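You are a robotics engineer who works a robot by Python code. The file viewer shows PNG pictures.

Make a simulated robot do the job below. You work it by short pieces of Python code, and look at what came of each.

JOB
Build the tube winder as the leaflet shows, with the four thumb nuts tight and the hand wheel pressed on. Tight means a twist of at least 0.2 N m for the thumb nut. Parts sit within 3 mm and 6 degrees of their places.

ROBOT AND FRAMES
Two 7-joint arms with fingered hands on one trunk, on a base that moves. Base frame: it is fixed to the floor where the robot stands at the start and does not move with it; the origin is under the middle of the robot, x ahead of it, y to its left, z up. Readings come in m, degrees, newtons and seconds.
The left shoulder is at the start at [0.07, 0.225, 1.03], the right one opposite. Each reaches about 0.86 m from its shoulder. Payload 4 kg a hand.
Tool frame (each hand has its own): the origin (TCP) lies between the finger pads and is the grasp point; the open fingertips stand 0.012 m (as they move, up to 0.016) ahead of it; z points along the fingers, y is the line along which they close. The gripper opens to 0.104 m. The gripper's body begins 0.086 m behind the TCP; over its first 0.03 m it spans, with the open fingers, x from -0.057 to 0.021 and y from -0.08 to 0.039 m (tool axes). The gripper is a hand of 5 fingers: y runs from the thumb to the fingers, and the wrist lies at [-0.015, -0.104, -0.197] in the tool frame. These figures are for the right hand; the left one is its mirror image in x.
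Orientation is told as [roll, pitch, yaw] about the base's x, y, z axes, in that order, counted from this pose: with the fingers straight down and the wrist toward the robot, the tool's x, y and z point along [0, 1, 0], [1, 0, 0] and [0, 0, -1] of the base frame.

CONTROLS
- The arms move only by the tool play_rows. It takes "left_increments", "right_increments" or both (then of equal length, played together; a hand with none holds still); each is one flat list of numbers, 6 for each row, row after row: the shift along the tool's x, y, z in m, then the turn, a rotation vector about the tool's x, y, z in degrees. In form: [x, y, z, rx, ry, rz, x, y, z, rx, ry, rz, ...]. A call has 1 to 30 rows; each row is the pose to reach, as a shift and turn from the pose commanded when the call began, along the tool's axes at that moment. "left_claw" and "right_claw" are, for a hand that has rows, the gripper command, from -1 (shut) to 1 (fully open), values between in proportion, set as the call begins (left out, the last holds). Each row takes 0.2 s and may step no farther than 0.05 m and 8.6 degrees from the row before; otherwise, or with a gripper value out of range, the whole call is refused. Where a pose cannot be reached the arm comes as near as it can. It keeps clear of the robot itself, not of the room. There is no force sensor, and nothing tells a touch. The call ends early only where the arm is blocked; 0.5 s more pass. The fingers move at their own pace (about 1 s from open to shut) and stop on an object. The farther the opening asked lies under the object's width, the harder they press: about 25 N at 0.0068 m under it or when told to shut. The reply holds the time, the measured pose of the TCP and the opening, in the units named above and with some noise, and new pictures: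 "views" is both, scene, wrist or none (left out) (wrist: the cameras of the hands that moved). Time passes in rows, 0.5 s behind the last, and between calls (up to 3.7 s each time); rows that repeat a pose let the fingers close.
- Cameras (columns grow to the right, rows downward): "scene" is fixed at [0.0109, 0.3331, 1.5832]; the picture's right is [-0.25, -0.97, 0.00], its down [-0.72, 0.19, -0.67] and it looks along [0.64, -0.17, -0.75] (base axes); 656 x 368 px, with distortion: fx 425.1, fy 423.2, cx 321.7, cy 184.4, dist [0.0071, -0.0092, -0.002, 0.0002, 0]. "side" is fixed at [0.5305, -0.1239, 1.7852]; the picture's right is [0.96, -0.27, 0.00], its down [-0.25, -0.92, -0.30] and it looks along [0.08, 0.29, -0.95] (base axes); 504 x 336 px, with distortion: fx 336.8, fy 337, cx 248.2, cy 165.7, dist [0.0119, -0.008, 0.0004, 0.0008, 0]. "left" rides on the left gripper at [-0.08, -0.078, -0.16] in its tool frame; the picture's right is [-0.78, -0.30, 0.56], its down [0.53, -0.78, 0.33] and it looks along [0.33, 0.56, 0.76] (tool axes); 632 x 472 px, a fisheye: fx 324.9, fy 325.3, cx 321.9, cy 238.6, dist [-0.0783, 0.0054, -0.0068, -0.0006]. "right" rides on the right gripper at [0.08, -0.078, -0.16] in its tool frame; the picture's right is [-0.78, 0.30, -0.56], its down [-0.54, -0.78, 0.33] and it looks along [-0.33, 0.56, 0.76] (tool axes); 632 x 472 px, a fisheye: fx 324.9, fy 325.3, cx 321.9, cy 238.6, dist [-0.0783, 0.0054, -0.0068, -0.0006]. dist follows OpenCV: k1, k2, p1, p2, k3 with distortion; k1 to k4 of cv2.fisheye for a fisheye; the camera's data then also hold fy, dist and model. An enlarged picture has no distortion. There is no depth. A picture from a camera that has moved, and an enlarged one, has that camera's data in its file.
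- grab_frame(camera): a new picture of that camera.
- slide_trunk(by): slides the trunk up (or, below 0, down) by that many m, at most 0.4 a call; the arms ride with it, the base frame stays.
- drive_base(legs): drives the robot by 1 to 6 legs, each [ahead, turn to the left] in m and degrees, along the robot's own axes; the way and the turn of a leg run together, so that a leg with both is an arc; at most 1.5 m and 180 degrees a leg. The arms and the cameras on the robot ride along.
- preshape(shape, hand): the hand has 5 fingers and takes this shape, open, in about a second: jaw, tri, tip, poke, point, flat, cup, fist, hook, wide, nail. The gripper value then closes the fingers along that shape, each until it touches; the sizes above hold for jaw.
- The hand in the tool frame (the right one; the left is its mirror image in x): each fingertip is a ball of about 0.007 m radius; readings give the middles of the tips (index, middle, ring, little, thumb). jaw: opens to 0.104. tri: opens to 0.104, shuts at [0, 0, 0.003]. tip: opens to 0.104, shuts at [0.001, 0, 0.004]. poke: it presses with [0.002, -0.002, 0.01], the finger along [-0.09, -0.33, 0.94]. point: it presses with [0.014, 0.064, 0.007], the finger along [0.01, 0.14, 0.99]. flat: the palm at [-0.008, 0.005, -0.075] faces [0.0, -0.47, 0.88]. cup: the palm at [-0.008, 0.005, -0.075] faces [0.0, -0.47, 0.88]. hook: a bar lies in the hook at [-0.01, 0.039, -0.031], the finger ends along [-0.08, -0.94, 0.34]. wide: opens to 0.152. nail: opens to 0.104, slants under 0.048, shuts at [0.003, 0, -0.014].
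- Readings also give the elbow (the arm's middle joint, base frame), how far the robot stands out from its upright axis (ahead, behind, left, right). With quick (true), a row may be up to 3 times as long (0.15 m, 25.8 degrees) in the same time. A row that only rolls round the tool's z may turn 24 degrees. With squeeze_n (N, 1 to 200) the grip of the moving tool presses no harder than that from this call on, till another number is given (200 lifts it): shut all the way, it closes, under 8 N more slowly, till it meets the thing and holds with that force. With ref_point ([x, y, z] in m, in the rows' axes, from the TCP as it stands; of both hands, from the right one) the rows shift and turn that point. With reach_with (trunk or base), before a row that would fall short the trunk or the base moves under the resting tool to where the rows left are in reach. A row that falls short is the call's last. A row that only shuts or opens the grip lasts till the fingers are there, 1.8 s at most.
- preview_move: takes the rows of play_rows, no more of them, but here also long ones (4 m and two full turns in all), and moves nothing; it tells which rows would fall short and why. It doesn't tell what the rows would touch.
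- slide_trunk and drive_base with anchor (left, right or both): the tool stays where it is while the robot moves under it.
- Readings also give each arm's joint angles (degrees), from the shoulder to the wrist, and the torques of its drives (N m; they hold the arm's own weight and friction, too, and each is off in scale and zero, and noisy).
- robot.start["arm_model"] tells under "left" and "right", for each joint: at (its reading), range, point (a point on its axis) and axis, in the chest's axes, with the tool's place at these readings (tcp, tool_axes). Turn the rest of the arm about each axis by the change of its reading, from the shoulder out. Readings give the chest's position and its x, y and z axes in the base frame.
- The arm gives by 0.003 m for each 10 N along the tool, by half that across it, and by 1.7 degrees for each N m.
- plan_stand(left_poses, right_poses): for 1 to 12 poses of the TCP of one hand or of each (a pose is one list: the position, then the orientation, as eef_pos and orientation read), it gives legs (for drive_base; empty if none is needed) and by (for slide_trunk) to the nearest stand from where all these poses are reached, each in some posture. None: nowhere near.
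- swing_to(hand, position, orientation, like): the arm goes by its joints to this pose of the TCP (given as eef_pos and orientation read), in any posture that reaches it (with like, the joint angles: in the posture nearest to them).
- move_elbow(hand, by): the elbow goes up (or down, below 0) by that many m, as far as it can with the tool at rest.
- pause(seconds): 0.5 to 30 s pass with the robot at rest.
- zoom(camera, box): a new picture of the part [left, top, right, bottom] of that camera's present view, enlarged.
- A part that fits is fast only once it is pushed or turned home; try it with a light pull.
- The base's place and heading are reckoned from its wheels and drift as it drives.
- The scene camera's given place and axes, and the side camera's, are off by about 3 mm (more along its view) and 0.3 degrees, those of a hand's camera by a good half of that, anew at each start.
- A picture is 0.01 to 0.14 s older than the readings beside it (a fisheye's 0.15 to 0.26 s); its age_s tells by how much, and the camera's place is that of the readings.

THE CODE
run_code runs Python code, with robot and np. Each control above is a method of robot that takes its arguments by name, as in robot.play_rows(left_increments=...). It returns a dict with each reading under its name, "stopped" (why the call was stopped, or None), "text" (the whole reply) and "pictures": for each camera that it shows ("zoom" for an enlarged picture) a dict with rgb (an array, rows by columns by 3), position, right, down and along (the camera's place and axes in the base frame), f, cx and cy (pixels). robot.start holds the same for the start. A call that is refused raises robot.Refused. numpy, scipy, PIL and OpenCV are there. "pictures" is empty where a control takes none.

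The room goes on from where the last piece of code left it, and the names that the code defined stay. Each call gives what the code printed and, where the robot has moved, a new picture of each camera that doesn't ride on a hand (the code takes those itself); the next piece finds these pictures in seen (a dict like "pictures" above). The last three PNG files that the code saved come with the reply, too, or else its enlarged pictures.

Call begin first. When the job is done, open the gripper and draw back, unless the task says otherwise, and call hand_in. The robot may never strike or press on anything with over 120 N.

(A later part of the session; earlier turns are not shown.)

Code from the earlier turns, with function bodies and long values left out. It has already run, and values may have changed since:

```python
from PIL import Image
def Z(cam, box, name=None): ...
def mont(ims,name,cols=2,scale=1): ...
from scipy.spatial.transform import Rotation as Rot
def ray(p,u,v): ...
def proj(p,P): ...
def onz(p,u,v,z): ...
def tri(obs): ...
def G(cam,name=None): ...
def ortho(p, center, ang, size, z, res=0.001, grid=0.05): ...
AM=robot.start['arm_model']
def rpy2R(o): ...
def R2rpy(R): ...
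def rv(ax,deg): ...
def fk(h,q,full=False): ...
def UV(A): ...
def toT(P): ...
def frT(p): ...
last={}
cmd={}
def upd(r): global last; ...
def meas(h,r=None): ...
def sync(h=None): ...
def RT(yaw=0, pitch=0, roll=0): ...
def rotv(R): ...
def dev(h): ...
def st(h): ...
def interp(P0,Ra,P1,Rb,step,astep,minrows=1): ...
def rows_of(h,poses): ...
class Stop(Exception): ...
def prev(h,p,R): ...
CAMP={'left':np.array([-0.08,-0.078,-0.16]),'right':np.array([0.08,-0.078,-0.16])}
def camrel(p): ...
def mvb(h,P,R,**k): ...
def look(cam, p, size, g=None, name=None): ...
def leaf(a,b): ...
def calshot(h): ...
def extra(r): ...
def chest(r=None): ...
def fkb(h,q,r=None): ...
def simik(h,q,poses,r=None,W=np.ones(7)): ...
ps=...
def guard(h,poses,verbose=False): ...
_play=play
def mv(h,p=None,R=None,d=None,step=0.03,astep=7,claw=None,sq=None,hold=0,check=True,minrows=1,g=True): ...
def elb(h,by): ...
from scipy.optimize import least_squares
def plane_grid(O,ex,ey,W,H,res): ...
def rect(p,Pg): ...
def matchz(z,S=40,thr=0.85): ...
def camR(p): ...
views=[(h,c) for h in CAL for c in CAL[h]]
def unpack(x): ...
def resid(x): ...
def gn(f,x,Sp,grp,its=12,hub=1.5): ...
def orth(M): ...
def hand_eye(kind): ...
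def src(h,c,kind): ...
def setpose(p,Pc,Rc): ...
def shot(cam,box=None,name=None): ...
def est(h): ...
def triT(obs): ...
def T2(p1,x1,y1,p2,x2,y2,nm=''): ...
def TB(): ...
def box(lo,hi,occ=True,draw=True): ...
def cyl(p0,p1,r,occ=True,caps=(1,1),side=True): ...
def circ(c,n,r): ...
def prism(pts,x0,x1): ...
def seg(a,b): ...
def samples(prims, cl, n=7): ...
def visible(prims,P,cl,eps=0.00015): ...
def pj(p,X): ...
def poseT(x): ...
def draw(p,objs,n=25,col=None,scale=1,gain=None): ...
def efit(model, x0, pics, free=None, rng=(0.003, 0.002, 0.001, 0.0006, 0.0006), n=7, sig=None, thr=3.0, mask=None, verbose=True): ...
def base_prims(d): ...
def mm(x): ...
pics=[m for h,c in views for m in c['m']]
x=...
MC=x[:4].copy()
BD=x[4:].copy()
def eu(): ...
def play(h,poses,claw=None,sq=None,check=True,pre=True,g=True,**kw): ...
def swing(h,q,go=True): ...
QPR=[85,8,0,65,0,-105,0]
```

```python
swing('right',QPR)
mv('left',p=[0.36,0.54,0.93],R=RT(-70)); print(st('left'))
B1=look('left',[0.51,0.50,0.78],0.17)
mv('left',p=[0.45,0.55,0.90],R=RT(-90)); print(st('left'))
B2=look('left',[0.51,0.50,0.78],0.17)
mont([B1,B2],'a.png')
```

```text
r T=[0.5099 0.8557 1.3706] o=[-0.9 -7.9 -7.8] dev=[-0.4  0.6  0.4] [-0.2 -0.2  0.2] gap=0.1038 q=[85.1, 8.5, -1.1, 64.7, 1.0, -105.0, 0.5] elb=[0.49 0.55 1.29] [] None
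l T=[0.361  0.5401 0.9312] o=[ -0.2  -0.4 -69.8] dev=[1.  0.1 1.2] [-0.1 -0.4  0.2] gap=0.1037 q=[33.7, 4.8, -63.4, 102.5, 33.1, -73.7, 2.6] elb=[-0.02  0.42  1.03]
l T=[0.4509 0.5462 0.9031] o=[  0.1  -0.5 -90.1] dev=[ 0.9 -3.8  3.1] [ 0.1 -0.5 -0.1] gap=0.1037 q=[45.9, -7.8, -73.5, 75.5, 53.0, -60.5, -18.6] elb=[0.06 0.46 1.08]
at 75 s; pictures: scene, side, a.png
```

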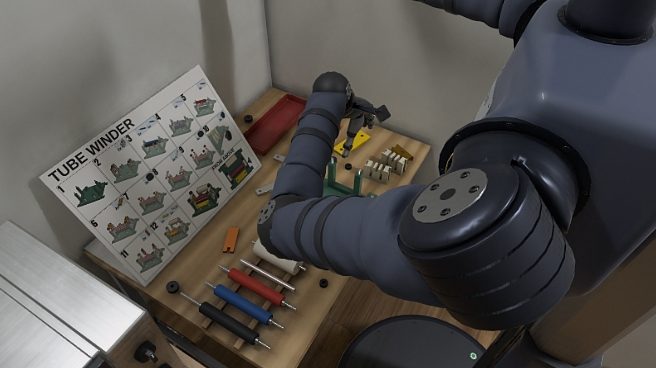

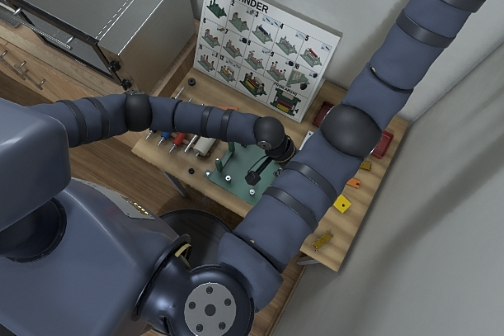

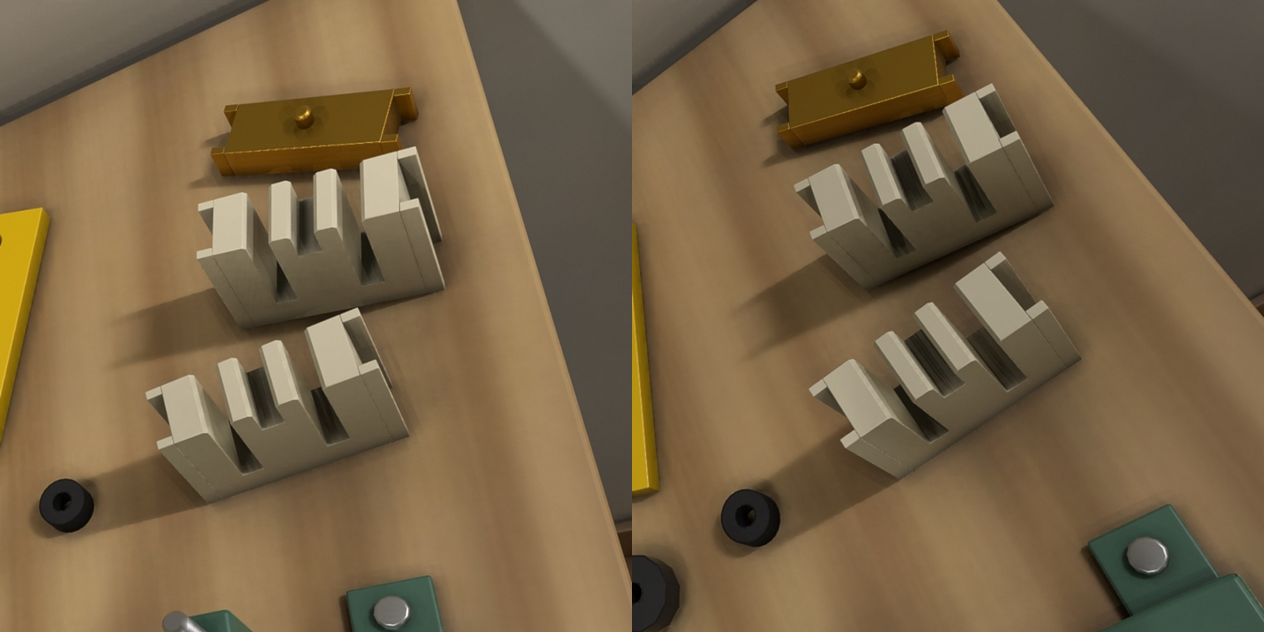

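```python
def oz(p,u,v,z): return toT(onz(p,u%632,v%632,z))
ZT=0.760
for nm,(x1,y1,x2,y2) in dict(b1_botfar=(208,501,897,479),b1_botnear=(409,435,1081,358),b1_top_far_l=(157,442,840,441),b1_top_near_l=(377,361,1044,301),b1_top_near_r=(357,309,1001,252),b1_top_far_r=(146,392,809,389),slot1=(241,473,930,441),slot1b=(262,466,948,429),slot2=(327,444,1008,389),slot2b=(349,438,1027,378),mid1=(259,428,944,397),mid2=(282,421,964,386),b2_botfar=(245,328,870,288),b2_botnear=(445,288,1054,204)).items():
    T2(B1,x1,y1,B2,x2,y2,nm)
print(oz(B2,897,479,ZT),oz(B2,1081,358,ZT),oz(B2,870,288,ZT),oz(B2,1054,204,ZT))
```

```text
b1_botfar [0.4683 0.528  0.7675] [0.4, 0.4]
b1_botnear [0.4746 0.4645 0.7657] [0.0, 0.0]
b1_top_far_l [0.47   0.5277 0.8127] [0.2, 0.2]
b1_top_near_l [0.4764 0.4641 0.8114] [0.0, 0.0]
b1_top_near_r [0.4939 0.4661 0.8125] [0.1, 0.1]
b1_top_far_r [0.4876 0.5291 0.8134] [0.1, 0.1]
slot1 [0.4688 0.5119 0.7812] [0.3, 0.3]
slot1b [0.47   0.5058 0.7797] [0.1, 0.1]
slot2 [0.4719 0.4857 0.7796] [0.3, 0.3]
slot2b [0.4727 0.4796 0.7778] [0.1, 0.1]
mid1 [0.4686 0.4987 0.8069] [0.2, 0.2]
mid2 [0.4691 0.4926 0.806 ] [0.2, 0.2]
b2_botfar [0.5297 0.5071 0.7669] [0.0, 0.0]
b2_botnear [0.5223 0.4454 0.7644] [0.0, 0.0]
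[0.4706 0.53   0.76  ] [0.4766 0.4645 0.76  ] [0.5334 0.5081 0.76  ] [0.5245 0.4451 0.76  ]
at 75 s; pictures: none, as the robot has not moved
```

```python
def wait(t=0.5): return upd(robot.pause(seconds=t))
wait(); print(st('left')); B2=look('left',[0.51,0.50,0.78],0.17)
mv('left',p=[0.47,0.52,0.93],R=RT(-20)); wait(); print(st('left')); B3=look('left',[0.51,0.50,0.78],0.17)
mv('left',p=[0.45,0.47,0.93],R=RT(-100)); wait(); print(st('left')); B4=look('left',[0.51,0.50,0.78],0.17)
def block_prims(d):
    t,L,Lc,g,H,s,w,zd,zm=np.array(d)/1000
    pr=[box([-t,-Lc,0],[t,Lc,zd],draw=False),box([-t,-s+w,0],[t,s-w,zm],draw=False)]
    for b in(-1,1):
        def bx(x0,x1,y0,y1,z0,z1): pr.append(box([min(x0,x1),min(y0,y1),z0],[max(x0,x1),max(y0,y1),z1],draw=False))
        bx(-t,t,b*(s+w),b*Lc,0,H); bx(-t,t,b*w,b*(s-w),0,H)
        for a in(-1,1):
            bx(a*g,a*t,b*Lc,b*L,0,H)
            pr+=[seg([a*t,b*L,0],[a*t,b*L,H]),seg([a*g,b*L,0],[a*g,b*L,H]),seg([a*t,0,0],[a*t,b*L,0]),seg([a*t,b*(s+w+.001),H],[a*t,b*L,H]),seg([a*g,b*Lc,H],[a*g,b*L,H]),seg([a*g,b*L,H],[a*t,b*L,H])]
            for y,z in((s+w,zd),(s-w,zd),(w,zm)): pr.append(seg([a*t,b*y,z],[a*t,b*y,H-.001]))
            pr+=[seg([a*t,b*(s-w),zd],[a*t,b*(s+w),zd]),seg([a*t,0,zm],[a*t,b*w,zm]),seg([a*t,b*(w+.001),H],[a*t,b*(s-w-.001),H])]
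        pr.append(seg([-g,b*Lc,H],[g,b*Lc,H]))
    return pr
KD=[9.3,32.5,27.7,7.3,49,13,3.2,14,38]
K1=[482,497.5,760,5.3]; K2=[538,475.5,760,-8]
ps=[B1,B2,B3,B4]
def two(x,p):
    pr=block_prims(x[8:]); return pr,poseT(mm(x[:4]))
x=efit(lambda x,p:(block_prims(x[4:]),poseT(mm(x[:4]))),np.r_[K1,KD],ps,free=[0,1,2,3,8,11,12],rng=(0.005,0.003,0.002))
x=efit(lambda x,p:(block_prims(x[4:]),poseT(mm(x[:4]))),x,ps,rng=(0.002,0.001,0.0006,0.0006)); K1=x[:4]; KD=x[4:]
K2[2]=K1[2]; K2=efit(lambda x,p:(block_prims(KD),poseT(mm(x))),K2,ps,rng=(0.005,0.003,0.002,0.001,0.0006))
mont([draw(p,[(block_prims(KD),poseT(mm(K1))),(block_prims(KD),poseT(mm(K2)))]) for p in ps],'a.png')
```

```text
l T=[0.4511 0.5464 0.9029] o=[  0.   -0.5 -90.1] dev=[ 1.1 -3.6  2.9] [-0.  -0.5 -0.1] gap=0.1037 q=[45.8, -7.7, -73.4, 75.6, 52.9, -60.5, -18.5] elb=[0.05 0.46 1.08]
PREVIEW left hand would fall short: row 10 (row 10: the arm would meet the robot's body; short by 0.002 m and 3.0 degrees; no clear posture reaches the last pose from here; it does with the base -0.1 m ahead and 0.0 to the left; it does with the tool turned by [-5.0, -14.0, 0.0] degrees about the base axes; with reach_with the robot looks for a place from which the rows are in reach)
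left fingertips at the last pose, as now bent (base frame): [[0.754, 0.041, 0.931], [0.748, 0.057, 0.93], [0.742, 0.073, 0.933], [0.733, 0.085, 0.952], [0.645, -0.002, 0.932]]
Traceback (most recent call last):
  File "code28", line 4, in <module>
    mv('left',p=[0.47,0.52,0.93],R=RT(-20)); wait(); print(st('left')); B3=look('left',[0.51,0.50,0.78],0.17)
    ~~^^^^^^^^^^^^^^^^^^^^^^^^^^^^^^^^^^^^^
  File "code17", line 32, in mv
    return play(h,ps,claw,sq,check,g=g)
  File "code24", line 9, in play
    if h=='left': return _play(h,poses,claw,sq,check,pre,**kw)
                         ~~~~~^^^^^^^^^^^^^^^^^^^^^^^^^^^^^^^^
  File "code14", line 10, in play
    print('PREVIEW',t[:700]); raise Stop('preview')
                              ^^^^^^^^^^^^^^^^^^^^^
Stop: preview
at 76 s; pictures: scene, side, 261_zoom.png
```

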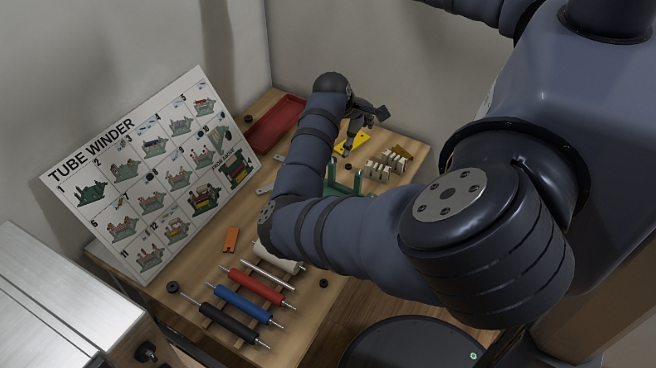

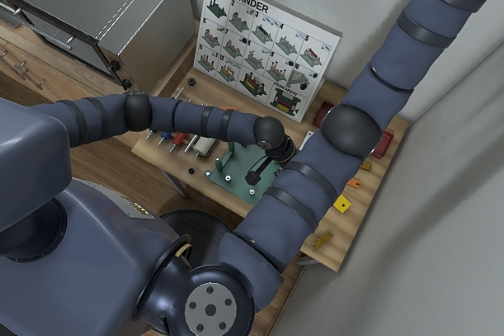

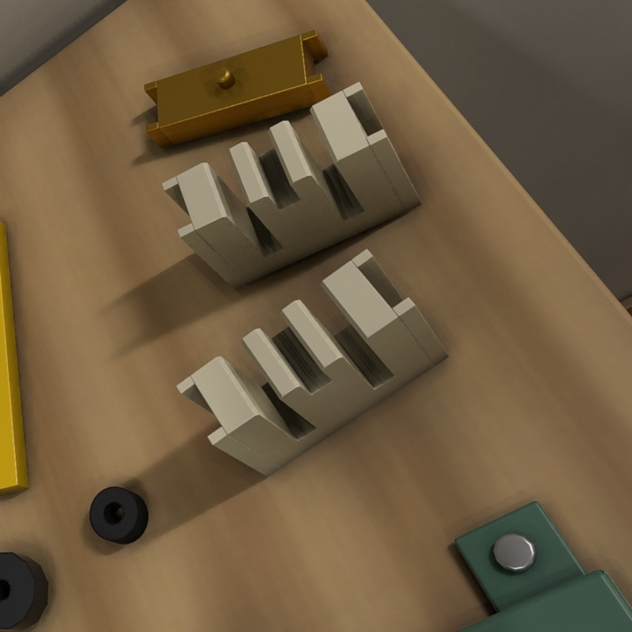

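```python
def terr(h,p,R):
    P,Rm=est(h); return (toT(P)-np.array(p))*1000, toT(rotv(Rm@R.T))
def fine(h,p=None,R=None,tol=0.5,atol=0.25,n=3,quiet=False):
    p=toT(cmd[h][0]) if p is None else np.array(p,float); R=cmd[h][1] if R is None else R
    for i in range(n+1):
        wait(); P,Rm=est(h); e,a=(toT(P)-p)*1000, toT(rotv(Rm@R.T))
        if (np.abs(e).max()<tol and np.abs(a).max()<atol) or i==n: break
        Pc,Rc=cmd[h]; play(h,[(Pc+frT(p)-P, R@Rm.T@Rc)],g=False,pre=False)
    cmd[h]=(frT(p),R)
    if not quiet: print('fine',h[0],np.round(p,4),np.round(e,1),np.round(a,2))
    return e,a
def go(h,p,R=None,**k):
    R=cmd[h][1] if R is None else R
    mv(h,p=p,R=R,**k); return fine(h,p,R)
elb('left',0.06)
go('left',[0.47,0.58,0.93],RT(-50)); print(st('left')); B3=look('left',[0.51,0.50,0.78],0.17)
go('left',[0.46,0.49,0.90],RT(-105)); print(st('left')); B4=look('left',[0.51,0.50,0.78],0.17)
def block_prims(d):
    t,L,Lc,g,H,s,w,zd,zm=np.array(d)/1000
    pr=[box([-t,-Lc,0],[t,Lc,zd],draw=False),box([-t,-s+w,0],[t,s-w,zm],draw=False)]
    for b in(-1,1):
        def bx(x0,x1,y0,y1,z0,z1): pr.append(box([min(x0,x1),min(y0,y1),z0],[max(x0,x1),max(y0,y1),z1],draw=False))
        bx(-t,t,b*(s+w),b*Lc,0,H); bx(-t,t,b*w,b*(s-w),0,H)
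        for a in(-1,1):
            bx(a*g,a*t,b*Lc,b*L,0,H)
            pr+=[seg([a*t,b*L,0],[a*t,b*L,H]),seg([a*g,b*L,0],[a*g,b*L,H]),seg([a*t,0,0],[a*t,b*L,0]),seg([a*t,b*(s+w+.001),H],[a*t,b*L,H]),seg([a*g,b*Lc,H],[a*g,b*L,H]),seg([a*g,b*L,H],[a*t,b*L,H])]
            for y,z in((s+w,zd),(s-w,zd),(w,zm)): pr.append(seg([a*t,b*y,z],[a*t,b*y,H-.001]))
            pr+=[seg([a*t,b*(s-w),zd],[a*t,b*(s+w),zd]),seg([a*t,0,zm],[a*t,b*w,zm]),seg([a*t,b*(w+.001),H],[a*t,b*(s-w-.001),H])]
        pr.append(seg([-g,b*Lc,H],[g,b*Lc,H]))
    return pr
KD=[9.3,32.5,27.7,7.3,49,13,3.2,14,38]
K1=[482,497.5,760,5.3]; K2=[538,475.5,760,-8]
ps=[B1,B2,B3,B4]
x=efit(lambda x,p:(block_prims(x[4:]),poseT(mm(x[:4]))),np.r_[K1,KD],ps,free=[0,1,2,3,8,11,12],rng=(0.005,0.003,0.002))
x=efit(lambda x,p:(block_prims(x[4:]),poseT(mm(x[:4]))),x,ps,rng=(0.002,0.001,0.0006,0.0006)); K1=x[:4]; KD=x[4:]
K2[2]=K1[2]; K2=efit(lambda x,p:(block_prims(KD),poseT(mm(x))),K2,ps,rng=(0.005,0.003,0.002,0.001,0.0006))
mont([draw(p,[(block_prims(KD),poseT(mm(K1))),(block_prims(KD),poseT(mm(K2)))]) for p in ps],'a.png')
```

```text
elbow [0.042 0.51  1.14 ] [] None
fine l [0.47 0.58 0.93] [-0.3 -0.   0.2] [ 0.11  0.16 -0.02]
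l T=[0.4701 0.5798 0.93  ] o=[  0.2   0.1 -50. ] dev=[ 0.1 -0.2  0. ] [ 0.1  0.2 -0. ] gap=0.1037 q=[57.9, -11.1, -88.0, 78.0, 32.6, -63.0, 44.1] elb=[0.07 0.5  1.13]
fine l [0.46 0.49 0.9 ] [-0.  -1.3  0.2] [-0.31 -0.21  0.27]
l T=[0.4603 0.4894 0.9002] o=[  -0.3   -0.3 -104.7] dev=[ 0.3 -0.6  0.2] [-0.4 -0.2  0.3] gap=0.1037 q=[58.1, -8.1, -92.1, 77.7, 72.0, -50.8, -22.2] elb=[0.05 0.5  1.13]
fit [483.34 497.54 759.4    5.67   9.3   32.5   27.7    7.3   49.09  13.     3.2   13.59  37.82] n 990 inl 0.38
fit [484.41 497.91 759.54   5.6   10.57  32.67  27.79   7.64  47.35  13.51   3.25  13.62  37.3 ] n 989 inl 0.74
fit [539.94 475.97 759.29  -8.3 ] n 1024 inl 0.61
at 87 s; pictures: scene, side, a.png
```

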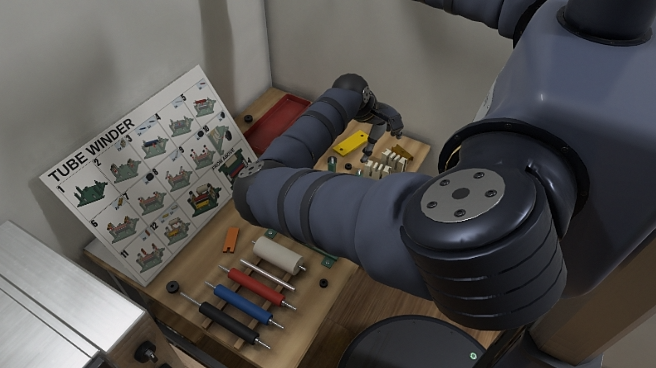

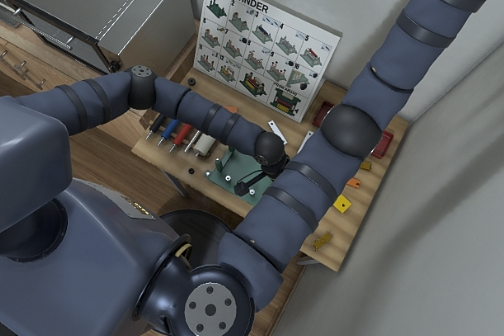

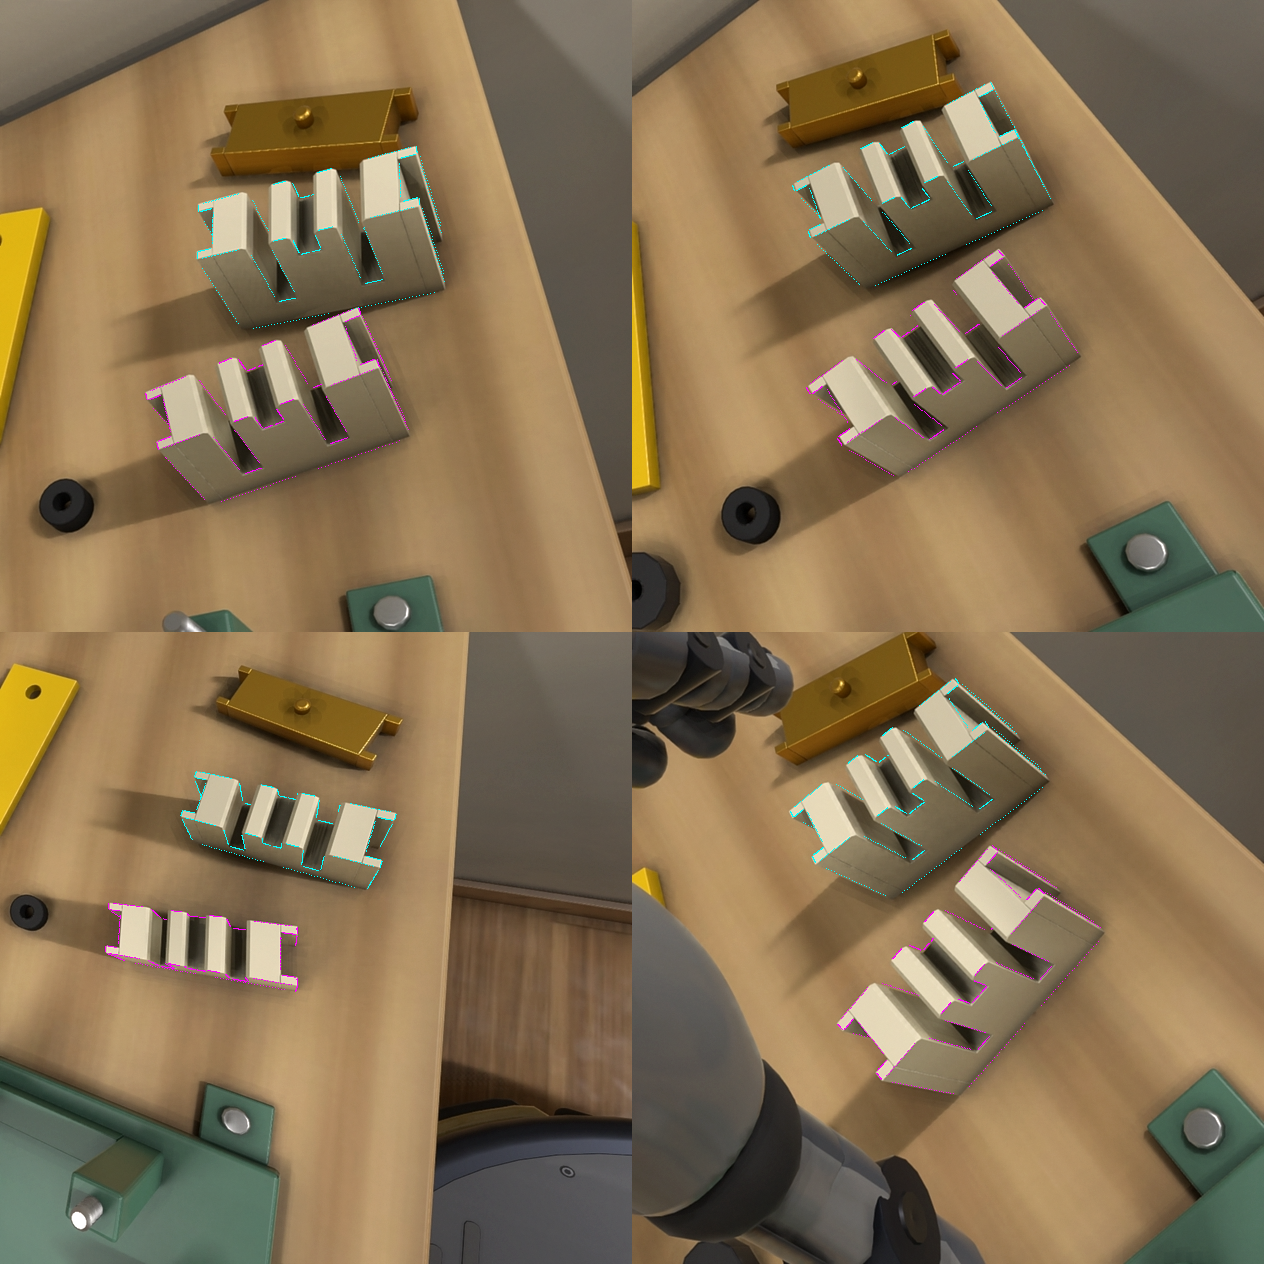

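```python
def shape(h,s):
    upd(robot.preshape(shape=s,hand=h)); print(s,last[h+'_finger_gap'],last[h+'_fingertips'],extra(last))
def claw_for(gap,mx=0.104): return float(np.clip(2*gap/mx-1,-1,1))
def grip(h,gap=None,claw=None,sq=None,rows=1):
    c=claw_for(gap) if claw is None else claw
    play(h,[cmd[h]]*rows,claw=c,sq=sq,g=False,pre=False); print('gap',last[h+'_finger_gap'],last[h+'_fingertips'])
go('left',[0.484,0.4965,0.90],RT(-90+5.6))
shape('left','tri'); grip('left',0.042); a=shot('left'); s1=look('scene',[0.47,0.5,0.92],0.4); b=shot('right')
grip('left',0.021); c=shot('left'); grip('left',0.042)
mont([a,c,s1,b],'a.png')
```

```text
fine l [0.484  0.4965 0.9   ] [ 0.2 -1.2  0.2] [ 0.01  0.22 -0.33]
tri 0.102 [[-0.0098, 0.0579, 0.0026], [0.0092, 0.0588, 0.0037], [0.0251, -0.0071, -0.0507], [0.037, -0.0088, -0.0559], [0.0003, -0.0596, 0.0022]] []
gap 0.0409 [[-0.009, 0.0273, 0.0045], [0.01, 0.0269, 0.0044], [0.0248, -0.007, -0.055], [0.0358, -0.0078, -0.0632], [0.0001, -0.0279, 0.0029]]
gap 0.0221 [[-0.0088, 0.0171, 0.0045], [0.0092, 0.0169, 0.0039], [0.0248, -0.007, -0.055], [0.0358, -0.0078, -0.0632], [0.0005, -0.0186, 0.0017]]
gap 0.0397 [[-0.009, 0.0282, 0.0044], [0.0092, 0.0286, 0.0038], [0.0248, -0.007, -0.055], [0.0367, -0.0075, -0.0627], [0.0003, -0.029, 0.003]]
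at 96 s; pictures: scene, side, a.png
```

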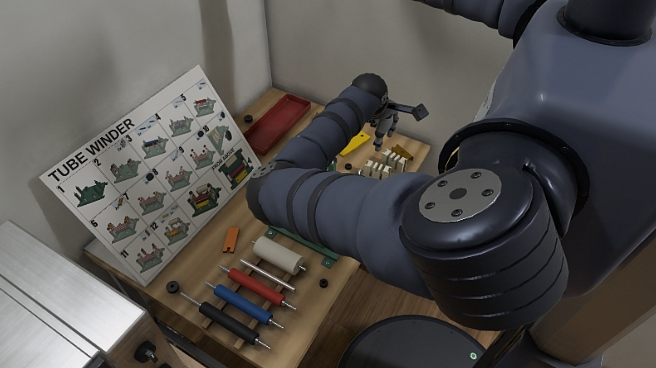

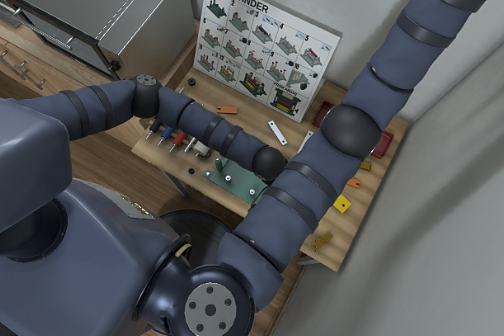

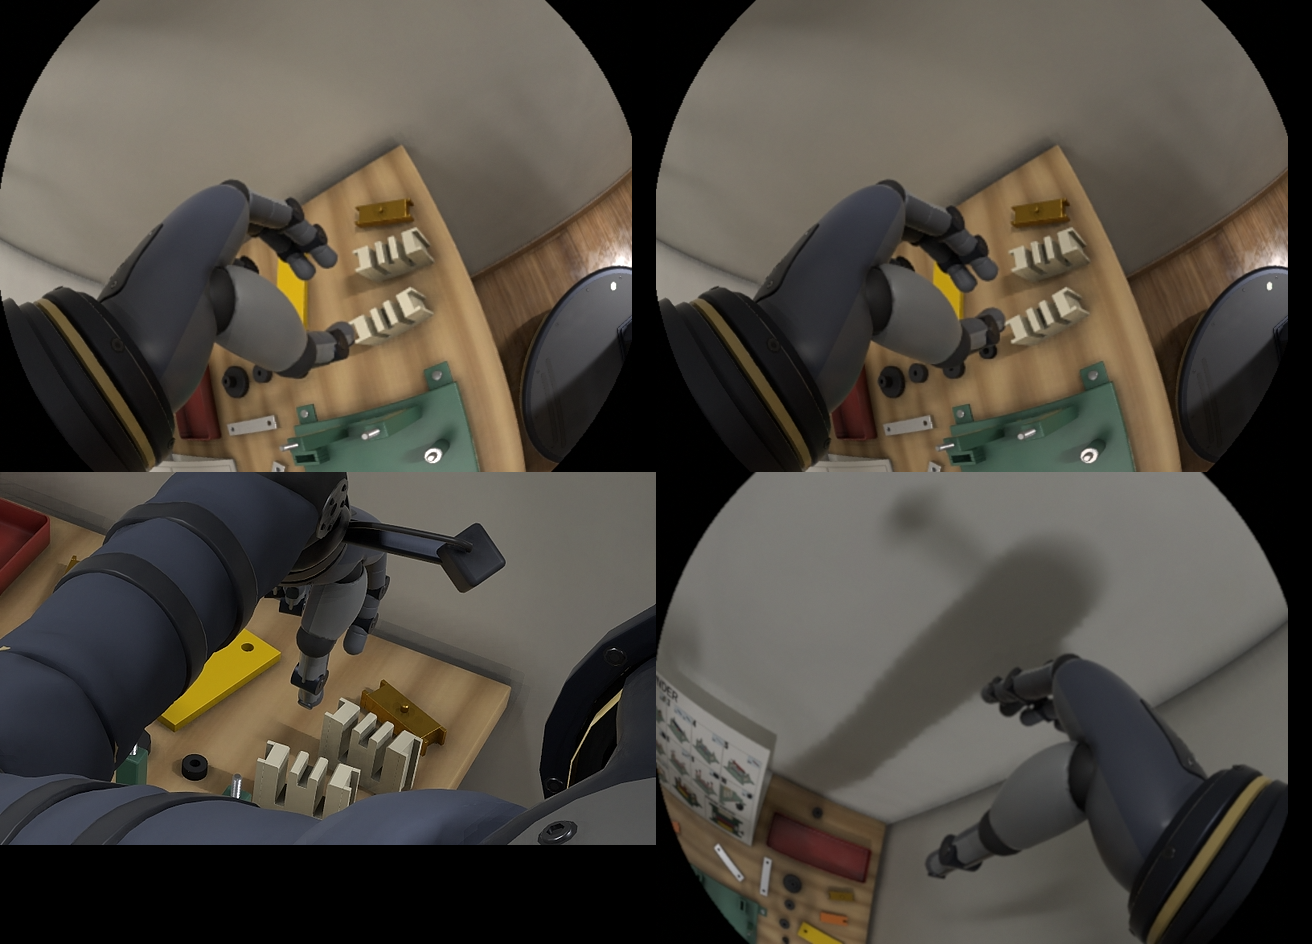

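```python
shape('left','jaw'); grip('left',0.015); grip('left',0.042)
def three(h):
    g=shot(h); return [toT(src(h,dict(g=g,r=last),k)[0])*1000 for k in('cam','eef','fk')]
p0=toT(cmd['left'][0])*1000
for d in [(0,0,0),(0,.5,0),(0,.5,0),(0,.5,0),(0,.5,0),(0,-.5,0),(0,-.5,0),(0,-.5,0),(0,-.5,0),(0.5,0,0),(0.5,0,0),(-0.5,0,0),(-0.5,0,0)]:
    mv('left',d=np.array(d)/1000); wait(); t=three('left')
    z=look('left',[0.484,0.4965,0.785],0.1); k=efit(lambda x,p:(block_prims(KD),poseT(mm(x))),K1,[z],free=[0,1,3],verbose=False)
    true=toT(z['tool'][0])*1000-np.r_[(k-K1)[:2],0]
    print(np.round(toT(cmd['left'][0])*1000-p0,1),[np.round(x-p0,1).tolist() for x in t],'vis',np.round(true-p0,1)[:2])
```

```text
jaw 0.0957 [[-0.0053, 0.0562, 0.004], [0.0118, 0.0585, 0.004], [0.0275, 0.052, 0.0024], [0.0439, 0.0478, -0.0141], [0.0005, -0.0592, 0.0019]] []
gap 0.0156 [[-0.0049, 0.0132, 0.0038], [0.011, 0.0139, 0.0037], [0.0268, 0.0148, -0.0005], [0.0414, 0.0173, -0.012], [-0.0008, -0.0138, 0.0015]]
gap 0.0421 [[-0.0061, 0.0281, 0.0038], [0.0108, 0.0286, 0.0035], [0.0271, 0.028, 0.0007], [0.0427, 0.0308, -0.0121], [0.0003, -0.029, 0.0035]]
[0. 0. 0.] [[-0.8, -2.7, -0.0], [0.1, -0.4, -0.5], [-1.1, -1.1, 0.6]] vis [-0.3 -1.1]
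[0.  0.5 0. ] [[-1.7, -1.6, 0.2], [-0.9, -0.2, 0.6], [-1.8, 0.4, 0.3]] vis [-0.8 -0. ]
[0. 1. 0.] [[-1.7, -1.6, 0.2], [-0.9, -0.2, 0.6], [-1.8, 0.4, 0.3]] vis [-0.8 -0.1]
[0.  1.5 0. ] [[-2.5, -1.6, -0.4], [-1.4, -0.3, -2.0], [-2.1, 0.1, 0.7]] vis [-1.5 -0.4]
[0. 2. 0.] [[-1.2, -0.2, -0.6], [0.0, 2.4, -1.6], [-0.9, 0.3, 0.6]] vis [-0.4  0.3]
[0.  1.5 0. ] [[-1.3, -0.2, -0.7], [-0.0, 2.5, -1.7], [-1.0, 0.3, 0.6]] vis [-0.5  0.4]
[0. 1. 0.] [[-2.0, -1.4, 0.1], [-0.9, 0.0, -0.2], [-2.2, -0.2, 0.6]] vis [-1.2  0.1]
[0.  0.5 0. ] [[-2.1, -2.9, -0.5], [-1.3, -1.2, -0.1], [-1.9, -1.4, 0.8]] vis [-1.4 -1. ]
[0. 0. 0.] [[-2.0, -3.4, 0.2], [-0.6, -2.0, 0.2], [-1.8, -1.6, 0.3]] vis [-0.9 -1.9]
[0.5 0.  0. ] [[-1.9, -3.6, 0.3], [-0.6, -2.0, 0.2], [-1.5, -2.3, 0.7]] vis [-0.9 -2. ]
[1. 0. 0.] [[-1.9, -3.6, 0.3], [-0.6, -2.0, 0.2], [-1.5, -2.3, 0.7]] vis [-0.9 -2. ]
[0.5 0.  0. ] [[-1.9, -3.6, 0.3], [-0.6, -2.0, 0.2], [-1.5, -2.3, 0.7]] vis [-0.9 -2. ]
[0. 0. 0.] [[-2.4, -3.6, -0.5], [-1.5, -1.6, -0.5], [-2.0, -2.6, 0.2]] vis [-1.6 -2.2]
at 112 s; pictures: scene, side, 384_zoom.png, 390_zoom.png, 396_zoom.png
```

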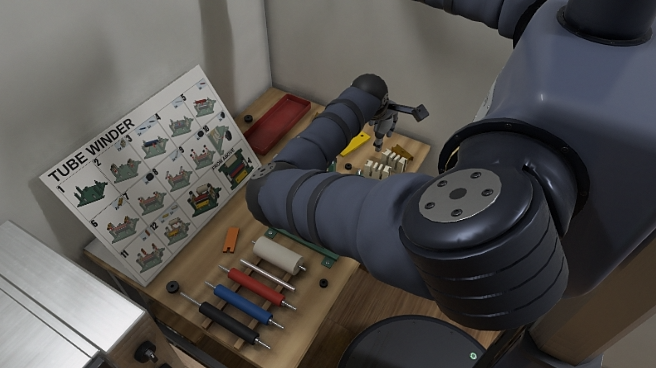

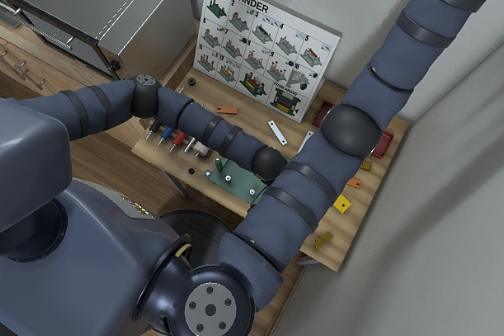

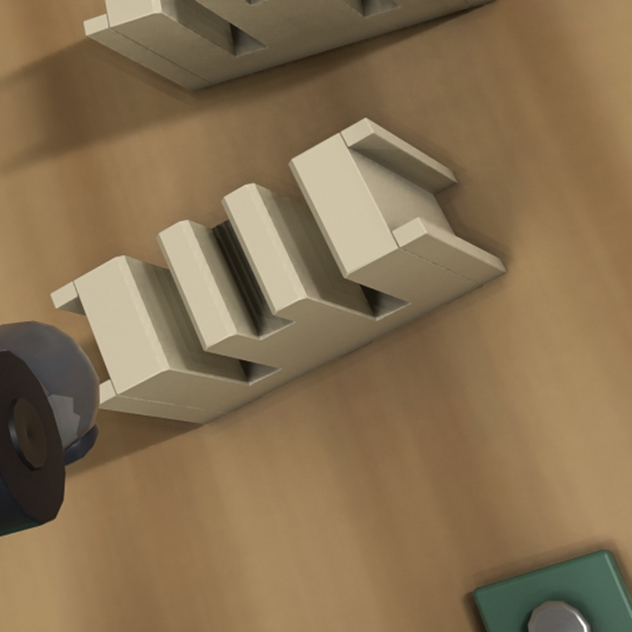

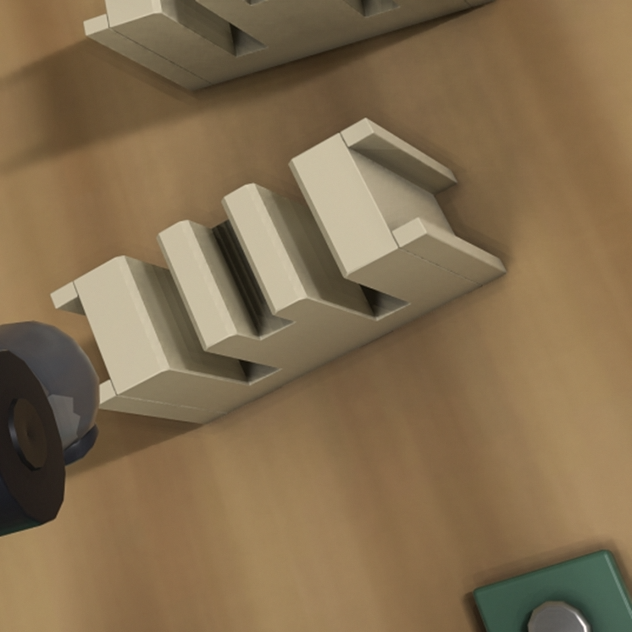

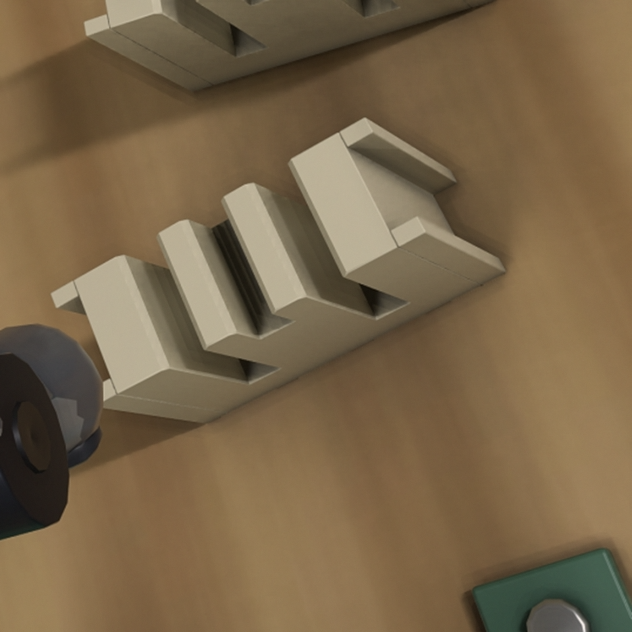

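```python
def tiny(): Image.new('RGB',(8,8)).save('a.png')
ZT=0.7596
def local(x,l): P,R=poseT(mm(x)); return toT(P+R@(np.array(l)/1000))
pg=local(K1,[0,-2.5,31]); Rg=RT(-90+K1[3])
go('left',pg+[0,0,0.04],Rg)
mv('left',p=pg,step=0.01); fine('left',n=1)
a=look('left',pg,0.12)
grip('left',0.0145,sq=25,rows=3); wait(); print(st('left'))
b=look('left',pg,0.12)
mv('left',d=[0,0,0.03],step=0.008); wait(); c=look('left',toT(cmd['left'][0]),0.12)
mont([a,b,c],'a.png',cols=3,scale=0.8)
```

```text
fine l [0.4847 0.4954 0.8305] [-0.9  1.4 -0.1] [ 0.33  0.02 -0.01]
fine l [0.4847 0.4954 0.7905] [-1.2  0.8  0.1] [-0.1  -0.18 -0.01]
gap 0.0176 [[-0.0064, 0.0151, 0.0038], [0.0104, 0.0157, 0.003], [0.0282, 0.0132, 0.0], [0.0431, 0.0125, -0.0119], [-0.0017, -0.0164, 0.0015]]
l T=[0.4834 0.4958 0.7908] o=[ -0.2  -0.2 -84.4] dev=[-1.3  0.3  0.3] [-0.2 -0.2 -0. ] gap=0.0182 q=[43.3, -13.4, -93.0, 61.3, 48.4, -40.0, -4.6] elb=[0.09 0.44 1.07]
at 123 s; pictures: scene, side, a.png
```

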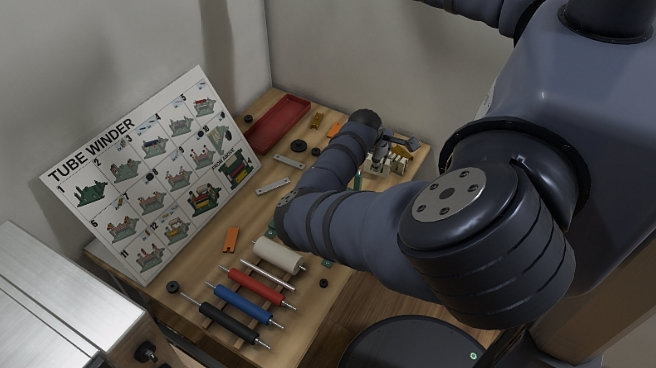

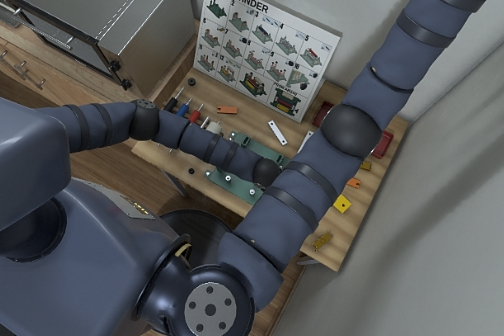

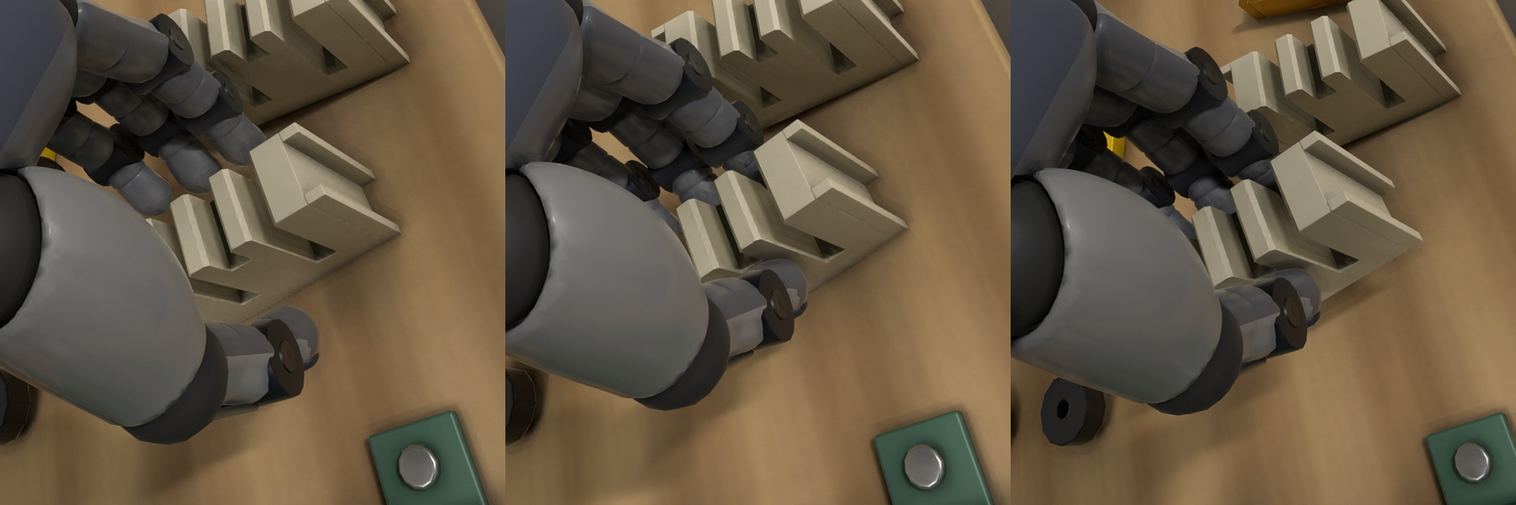

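```python
def compose(A,B): return A[0]+A[1]@B[0],A[1]@B[1]
def inv(A): return -A[1].T@A[0],A[1].T
def delta(x,c=np.zeros(3)):
    R=Rot.from_rotvec(np.radians(x[3:6])).as_matrix(); return np.array(x[:3])/1000+c-R@c,R
def lookh(cam,h,size=0.1,off=(0,0,0)):
    P,R=est(h); z=look(cam,toT(P+R@np.array(off)),size); z['hold']=z['tool'] if cam==h else (P,R); return z
def held_fit(prims,Tg,pics,c=np.zeros(3),rng=(0.003,0.002,0.001,0.0006,0.0006),sig=(3,3,3,4,4,4),free=None,**k):
    x=efit(lambda x,p:(prims,compose(p['hold'],compose(Tg,delta(x,c)))),np.zeros(6),pics,rng=rng,sig=sig,free=free,**k)
    return compose(Tg,delta(x,c))
def showT(T):
    P,R=T; return np.round(toT(P)*1000,1),np.round(Rot.from_matrix(TB().T@R).as_euler('xyz',degrees=True),2)
PB=block_prims(KD)
b['hold']=b['tool']; Tg0=compose(inv(a['tool']),poseT(mm(K1)))
Tgb=held_fit(PB,Tg0,[b],c=np.array([0,0,0.028]))
z=lookh('left','left',0.09,(-0.01,0,0.01)); Tg=held_fit(PB,Tgb,[z],c=np.array([0,0,0.028]),rng=(0.004,0.003,0.002,0.001,0.0006))
print(showT(compose(z['hold'],Tg)),last['left_fingertips'],last['left_finger_gap'])
mont([draw(b,[(PB,compose(b['hold'],Tgb))]),draw(z,[(PB,compose(z['hold'],Tg))])],'a.png')
```

```text
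fit [-0.8   0.65 -0.06  0.43 -0.25  3.97] n 172 inl 0.83
fit [-0.52  0.16 -0.54 -0.13  0.27 -1.8 ] n 165 inl 0.92
(array([481.8, 498.1, 786.9]), array([0.32, 0.01, 7.75])) [[-0.0052, 0.0152, 0.0041], [0.0106, 0.0148, 0.0034], [0.0277, 0.014, 0.0009], [0.0432, 0.0116, -0.0124], [0.0004, -0.0158, 0.0031]] 0.0172
at 123 s; pictures: a.png
```

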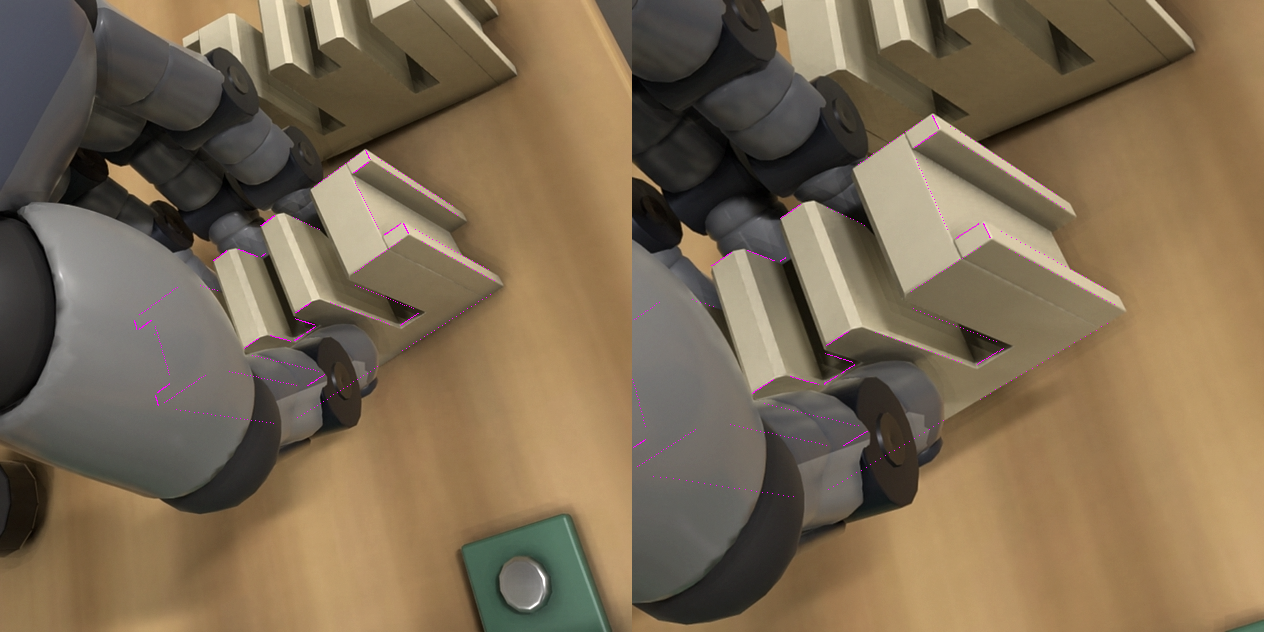

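```python
def ikq(h,p,R,seed=None,eu_=None,ez=None):
    lim=np.array(AM[h]['range']); seed=np.array(last[h+'_joint angles'] if seed is None else seed,float); P=frT(p)
    lo=lim[:,0]+3; hi=lim[:,1]-2
    def f(q):
        x,Rq,pts,_=fkb(h,q); e=toT(pts[3])
        return np.r_[(x-P)*1000,rotv(Rq@R.T)*5,(q-seed)*0.002,0 if eu_ is None else (e[0]-eu_)*10,0 if ez is None else (e[2]-ez)*10]
    s=least_squares(f,np.clip(seed,lo+.1,hi-.1),bounds=(lo,hi)); x,Rq,pts,_=fkb(h,s.x)
    print('ik',np.round(s.x),'err',np.round(np.abs(s.fun[:6]).max(),1),'elbow',np.round(toT(pts[3]),2)); return s.x
def mach(l,yaw=0,rx=0,ry=0):
    P,R=poseT(mm(MC)); return P+R@(np.array(l,float)/1000), R@Rot.from_euler('xyz',[rx,ry,yaw],degrees=True).as_matrix()
def toolfor(T,Tg): P,R=compose(T,inv(Tg)); return toT(P),R
mv('left',d=[0,0,0.11],step=0.02)
p,R=toolfor(mach([-84,0,125]),Tg); print(p)
mv('left',p=p+[0,0,0.012],R=R); print(st('left'))
q=ikq('right',[0.46,0.64,0.94],RT(40),seed=[10,20,-10,120,40,-90,-10],eu_=0.53)
swing('right',q,go=False)
tiny()
```

```text
[0.2241 0.542  0.9167]
l T=[0.2228 0.5419 0.9296] o=[ -0.6  -0.5 -92. ] dev=[-1.3 -0.1  0.9] [-0.2 -0.3  0.1] gap=0.0164 q=[58.0, 33.5, -84.7, 109.9, 73.6, -51.4, -20.5] elb=[-0.18  0.47  1.15]
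ik [  9.  16.   7. 111.  40. -92. -34.] err 0.0 elbow [0.53 0.3  0.99]
tcp | wrist | elbow | cam
[[0.51 0.86 1.37 0.5  0.72 1.55 0.49 0.55 1.29 0.41 0.77 1.52]
 [0.51 0.86 1.3  0.51 0.73 1.49 0.49 0.55 1.24 0.42 0.77 1.45]
 [0.5  0.85 1.23 0.52 0.73 1.42 0.5  0.53 1.19 0.42 0.75 1.38]
 [0.5  0.83 1.17 0.53 0.72 1.36 0.5  0.51 1.14 0.43 0.73 1.32]
 [0.49 0.81 1.11 0.53 0.7  1.3  0.51 0.48 1.1  0.43 0.7  1.26]
 [0.49 0.78 1.06 0.53 0.68 1.25 0.51 0.44 1.06 0.44 0.67 1.21]
 [0.48 0.74 1.01 0.54 0.65 1.21 0.52 0.39 1.03 0.44 0.63 1.17]
 [0.47 0.69 0.97 0.54 0.61 1.17 0.52 0.35 1.01 0.45 0.58 1.13]
 [0.46 0.64 0.94 0.54 0.57 1.14 0.53 0.3  0.99 0.45 0.53 1.1 ]]
at 127 s; pictures: scene, side, a.png
```

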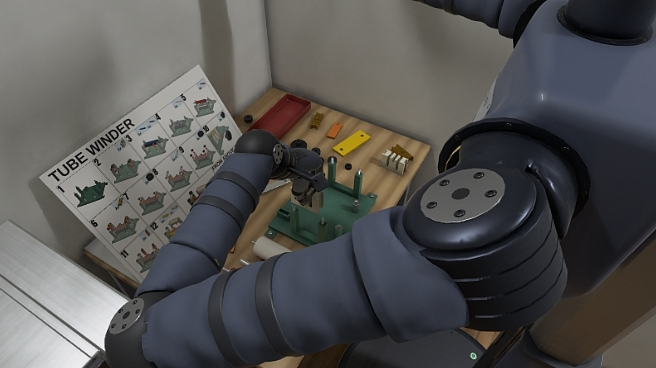

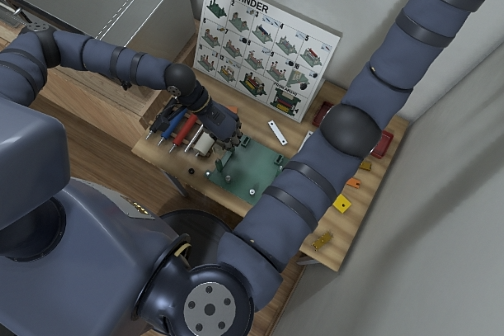

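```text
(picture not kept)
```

```python
QOBS=q.copy(); swing('right',QOBS)
p,R=toolfor(mach([-84,0,116]),Tg); go('left',p,R); print(last['left_fingertips'],last['left_finger_gap'])
BD[2]=6.8; BD[3]=7.8
PM=base_prims(BD)
def reloc(p,prims=None,rng=(0.002,0.001,0.0006),verbose=True):
    # correct this picture's camera pose against the base
    T=poseT(mm(MC)); prims=prims or PM; cc=p['position'].copy()
    x=efit(lambda x,p:(prims,compose(delta(x,cc),T)),np.zeros(6),[p],rng=rng,sig=[.8,.8,.8,.1,.1,.1],verbose=False)
    D=inv(delta(x,cc)); 
    if verbose: print('reloc',p['cam'],np.round(toT(compose(D,T)[0]-T[0])*1000,1))
    p['position']=D[0]+D[1]@cc; p['right'],p['down'],p['along']=(D[1]@camR(p)).T
    if 'tool' in p: p['tool']=compose(D,p['tool'])
    return D
def rel(T):
    P,R=compose(inv(poseT(mm(MC))),T); return np.r_[P*1000,Rot.from_matrix(R).as_euler('xyz',degrees=True)]
def world_fit(prims,T,pics,c=np.zeros(3),rng=(0.003,0.002,0.001,0.0006,0.0006),sig=(3,3,3,4,4,4),free=None,**k):
    x=efit(lambda x,p:(prims,compose(T,delta(x,c))),np.zeros(6),pics,rng=rng,sig=sig,free=free,**k)
    return compose(T,delta(x,c))
tp=toT(mach([-84,0,110])[0])
zl=look('left',tp,0.16); zr=look('right',tp,0.16)
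reloc(zl); reloc(zr)
Tb=world_fit(PB,compose(zl['tool'],Tg),[zl,zr],c=np.array([0,0,.028])); print(np.round(rel(Tb),2))
mont([draw(z,[(PB,Tb),(PM,poseT(mm(MC)))]) for z in(zl,zr)],'a.png')
```

```text
r T=[0.4603 0.641  0.9399] o=[-0.3 -0.2 39.7] dev=[ 0.3  1.  -0.1] [ 0.3 -0.1 -0.3] gap=0.1038 q=[8.8, 17.3, 5.8, 111.5, 40.9, -90.2, -32.6] elb=[0.54 0.29 0.99] [] None
fine l [0.2241 0.542  0.9077] [-0.1  1.   0.3] [0.15 0.03 0.18]
[[-0.0061, 0.0152, 0.0037], [0.0112, 0.0148, 0.004], [0.0282, 0.0135, 0.0013], [0.0424, 0.0112, -0.012], [0.0004, -0.0176, 0.0028]] 0.0166
reloc left [-0.8  0.   0.1]
reloc right [ 0.2 -0.3 -0.7]
fit [-0.39  0.03 -0.39 -0.34  0.27  1.85] n 327 inl 0.55
[-85.4    1.05 116.06  -0.19   0.34   2.04]
at 135 s; pictures: scene, side, a.png
```

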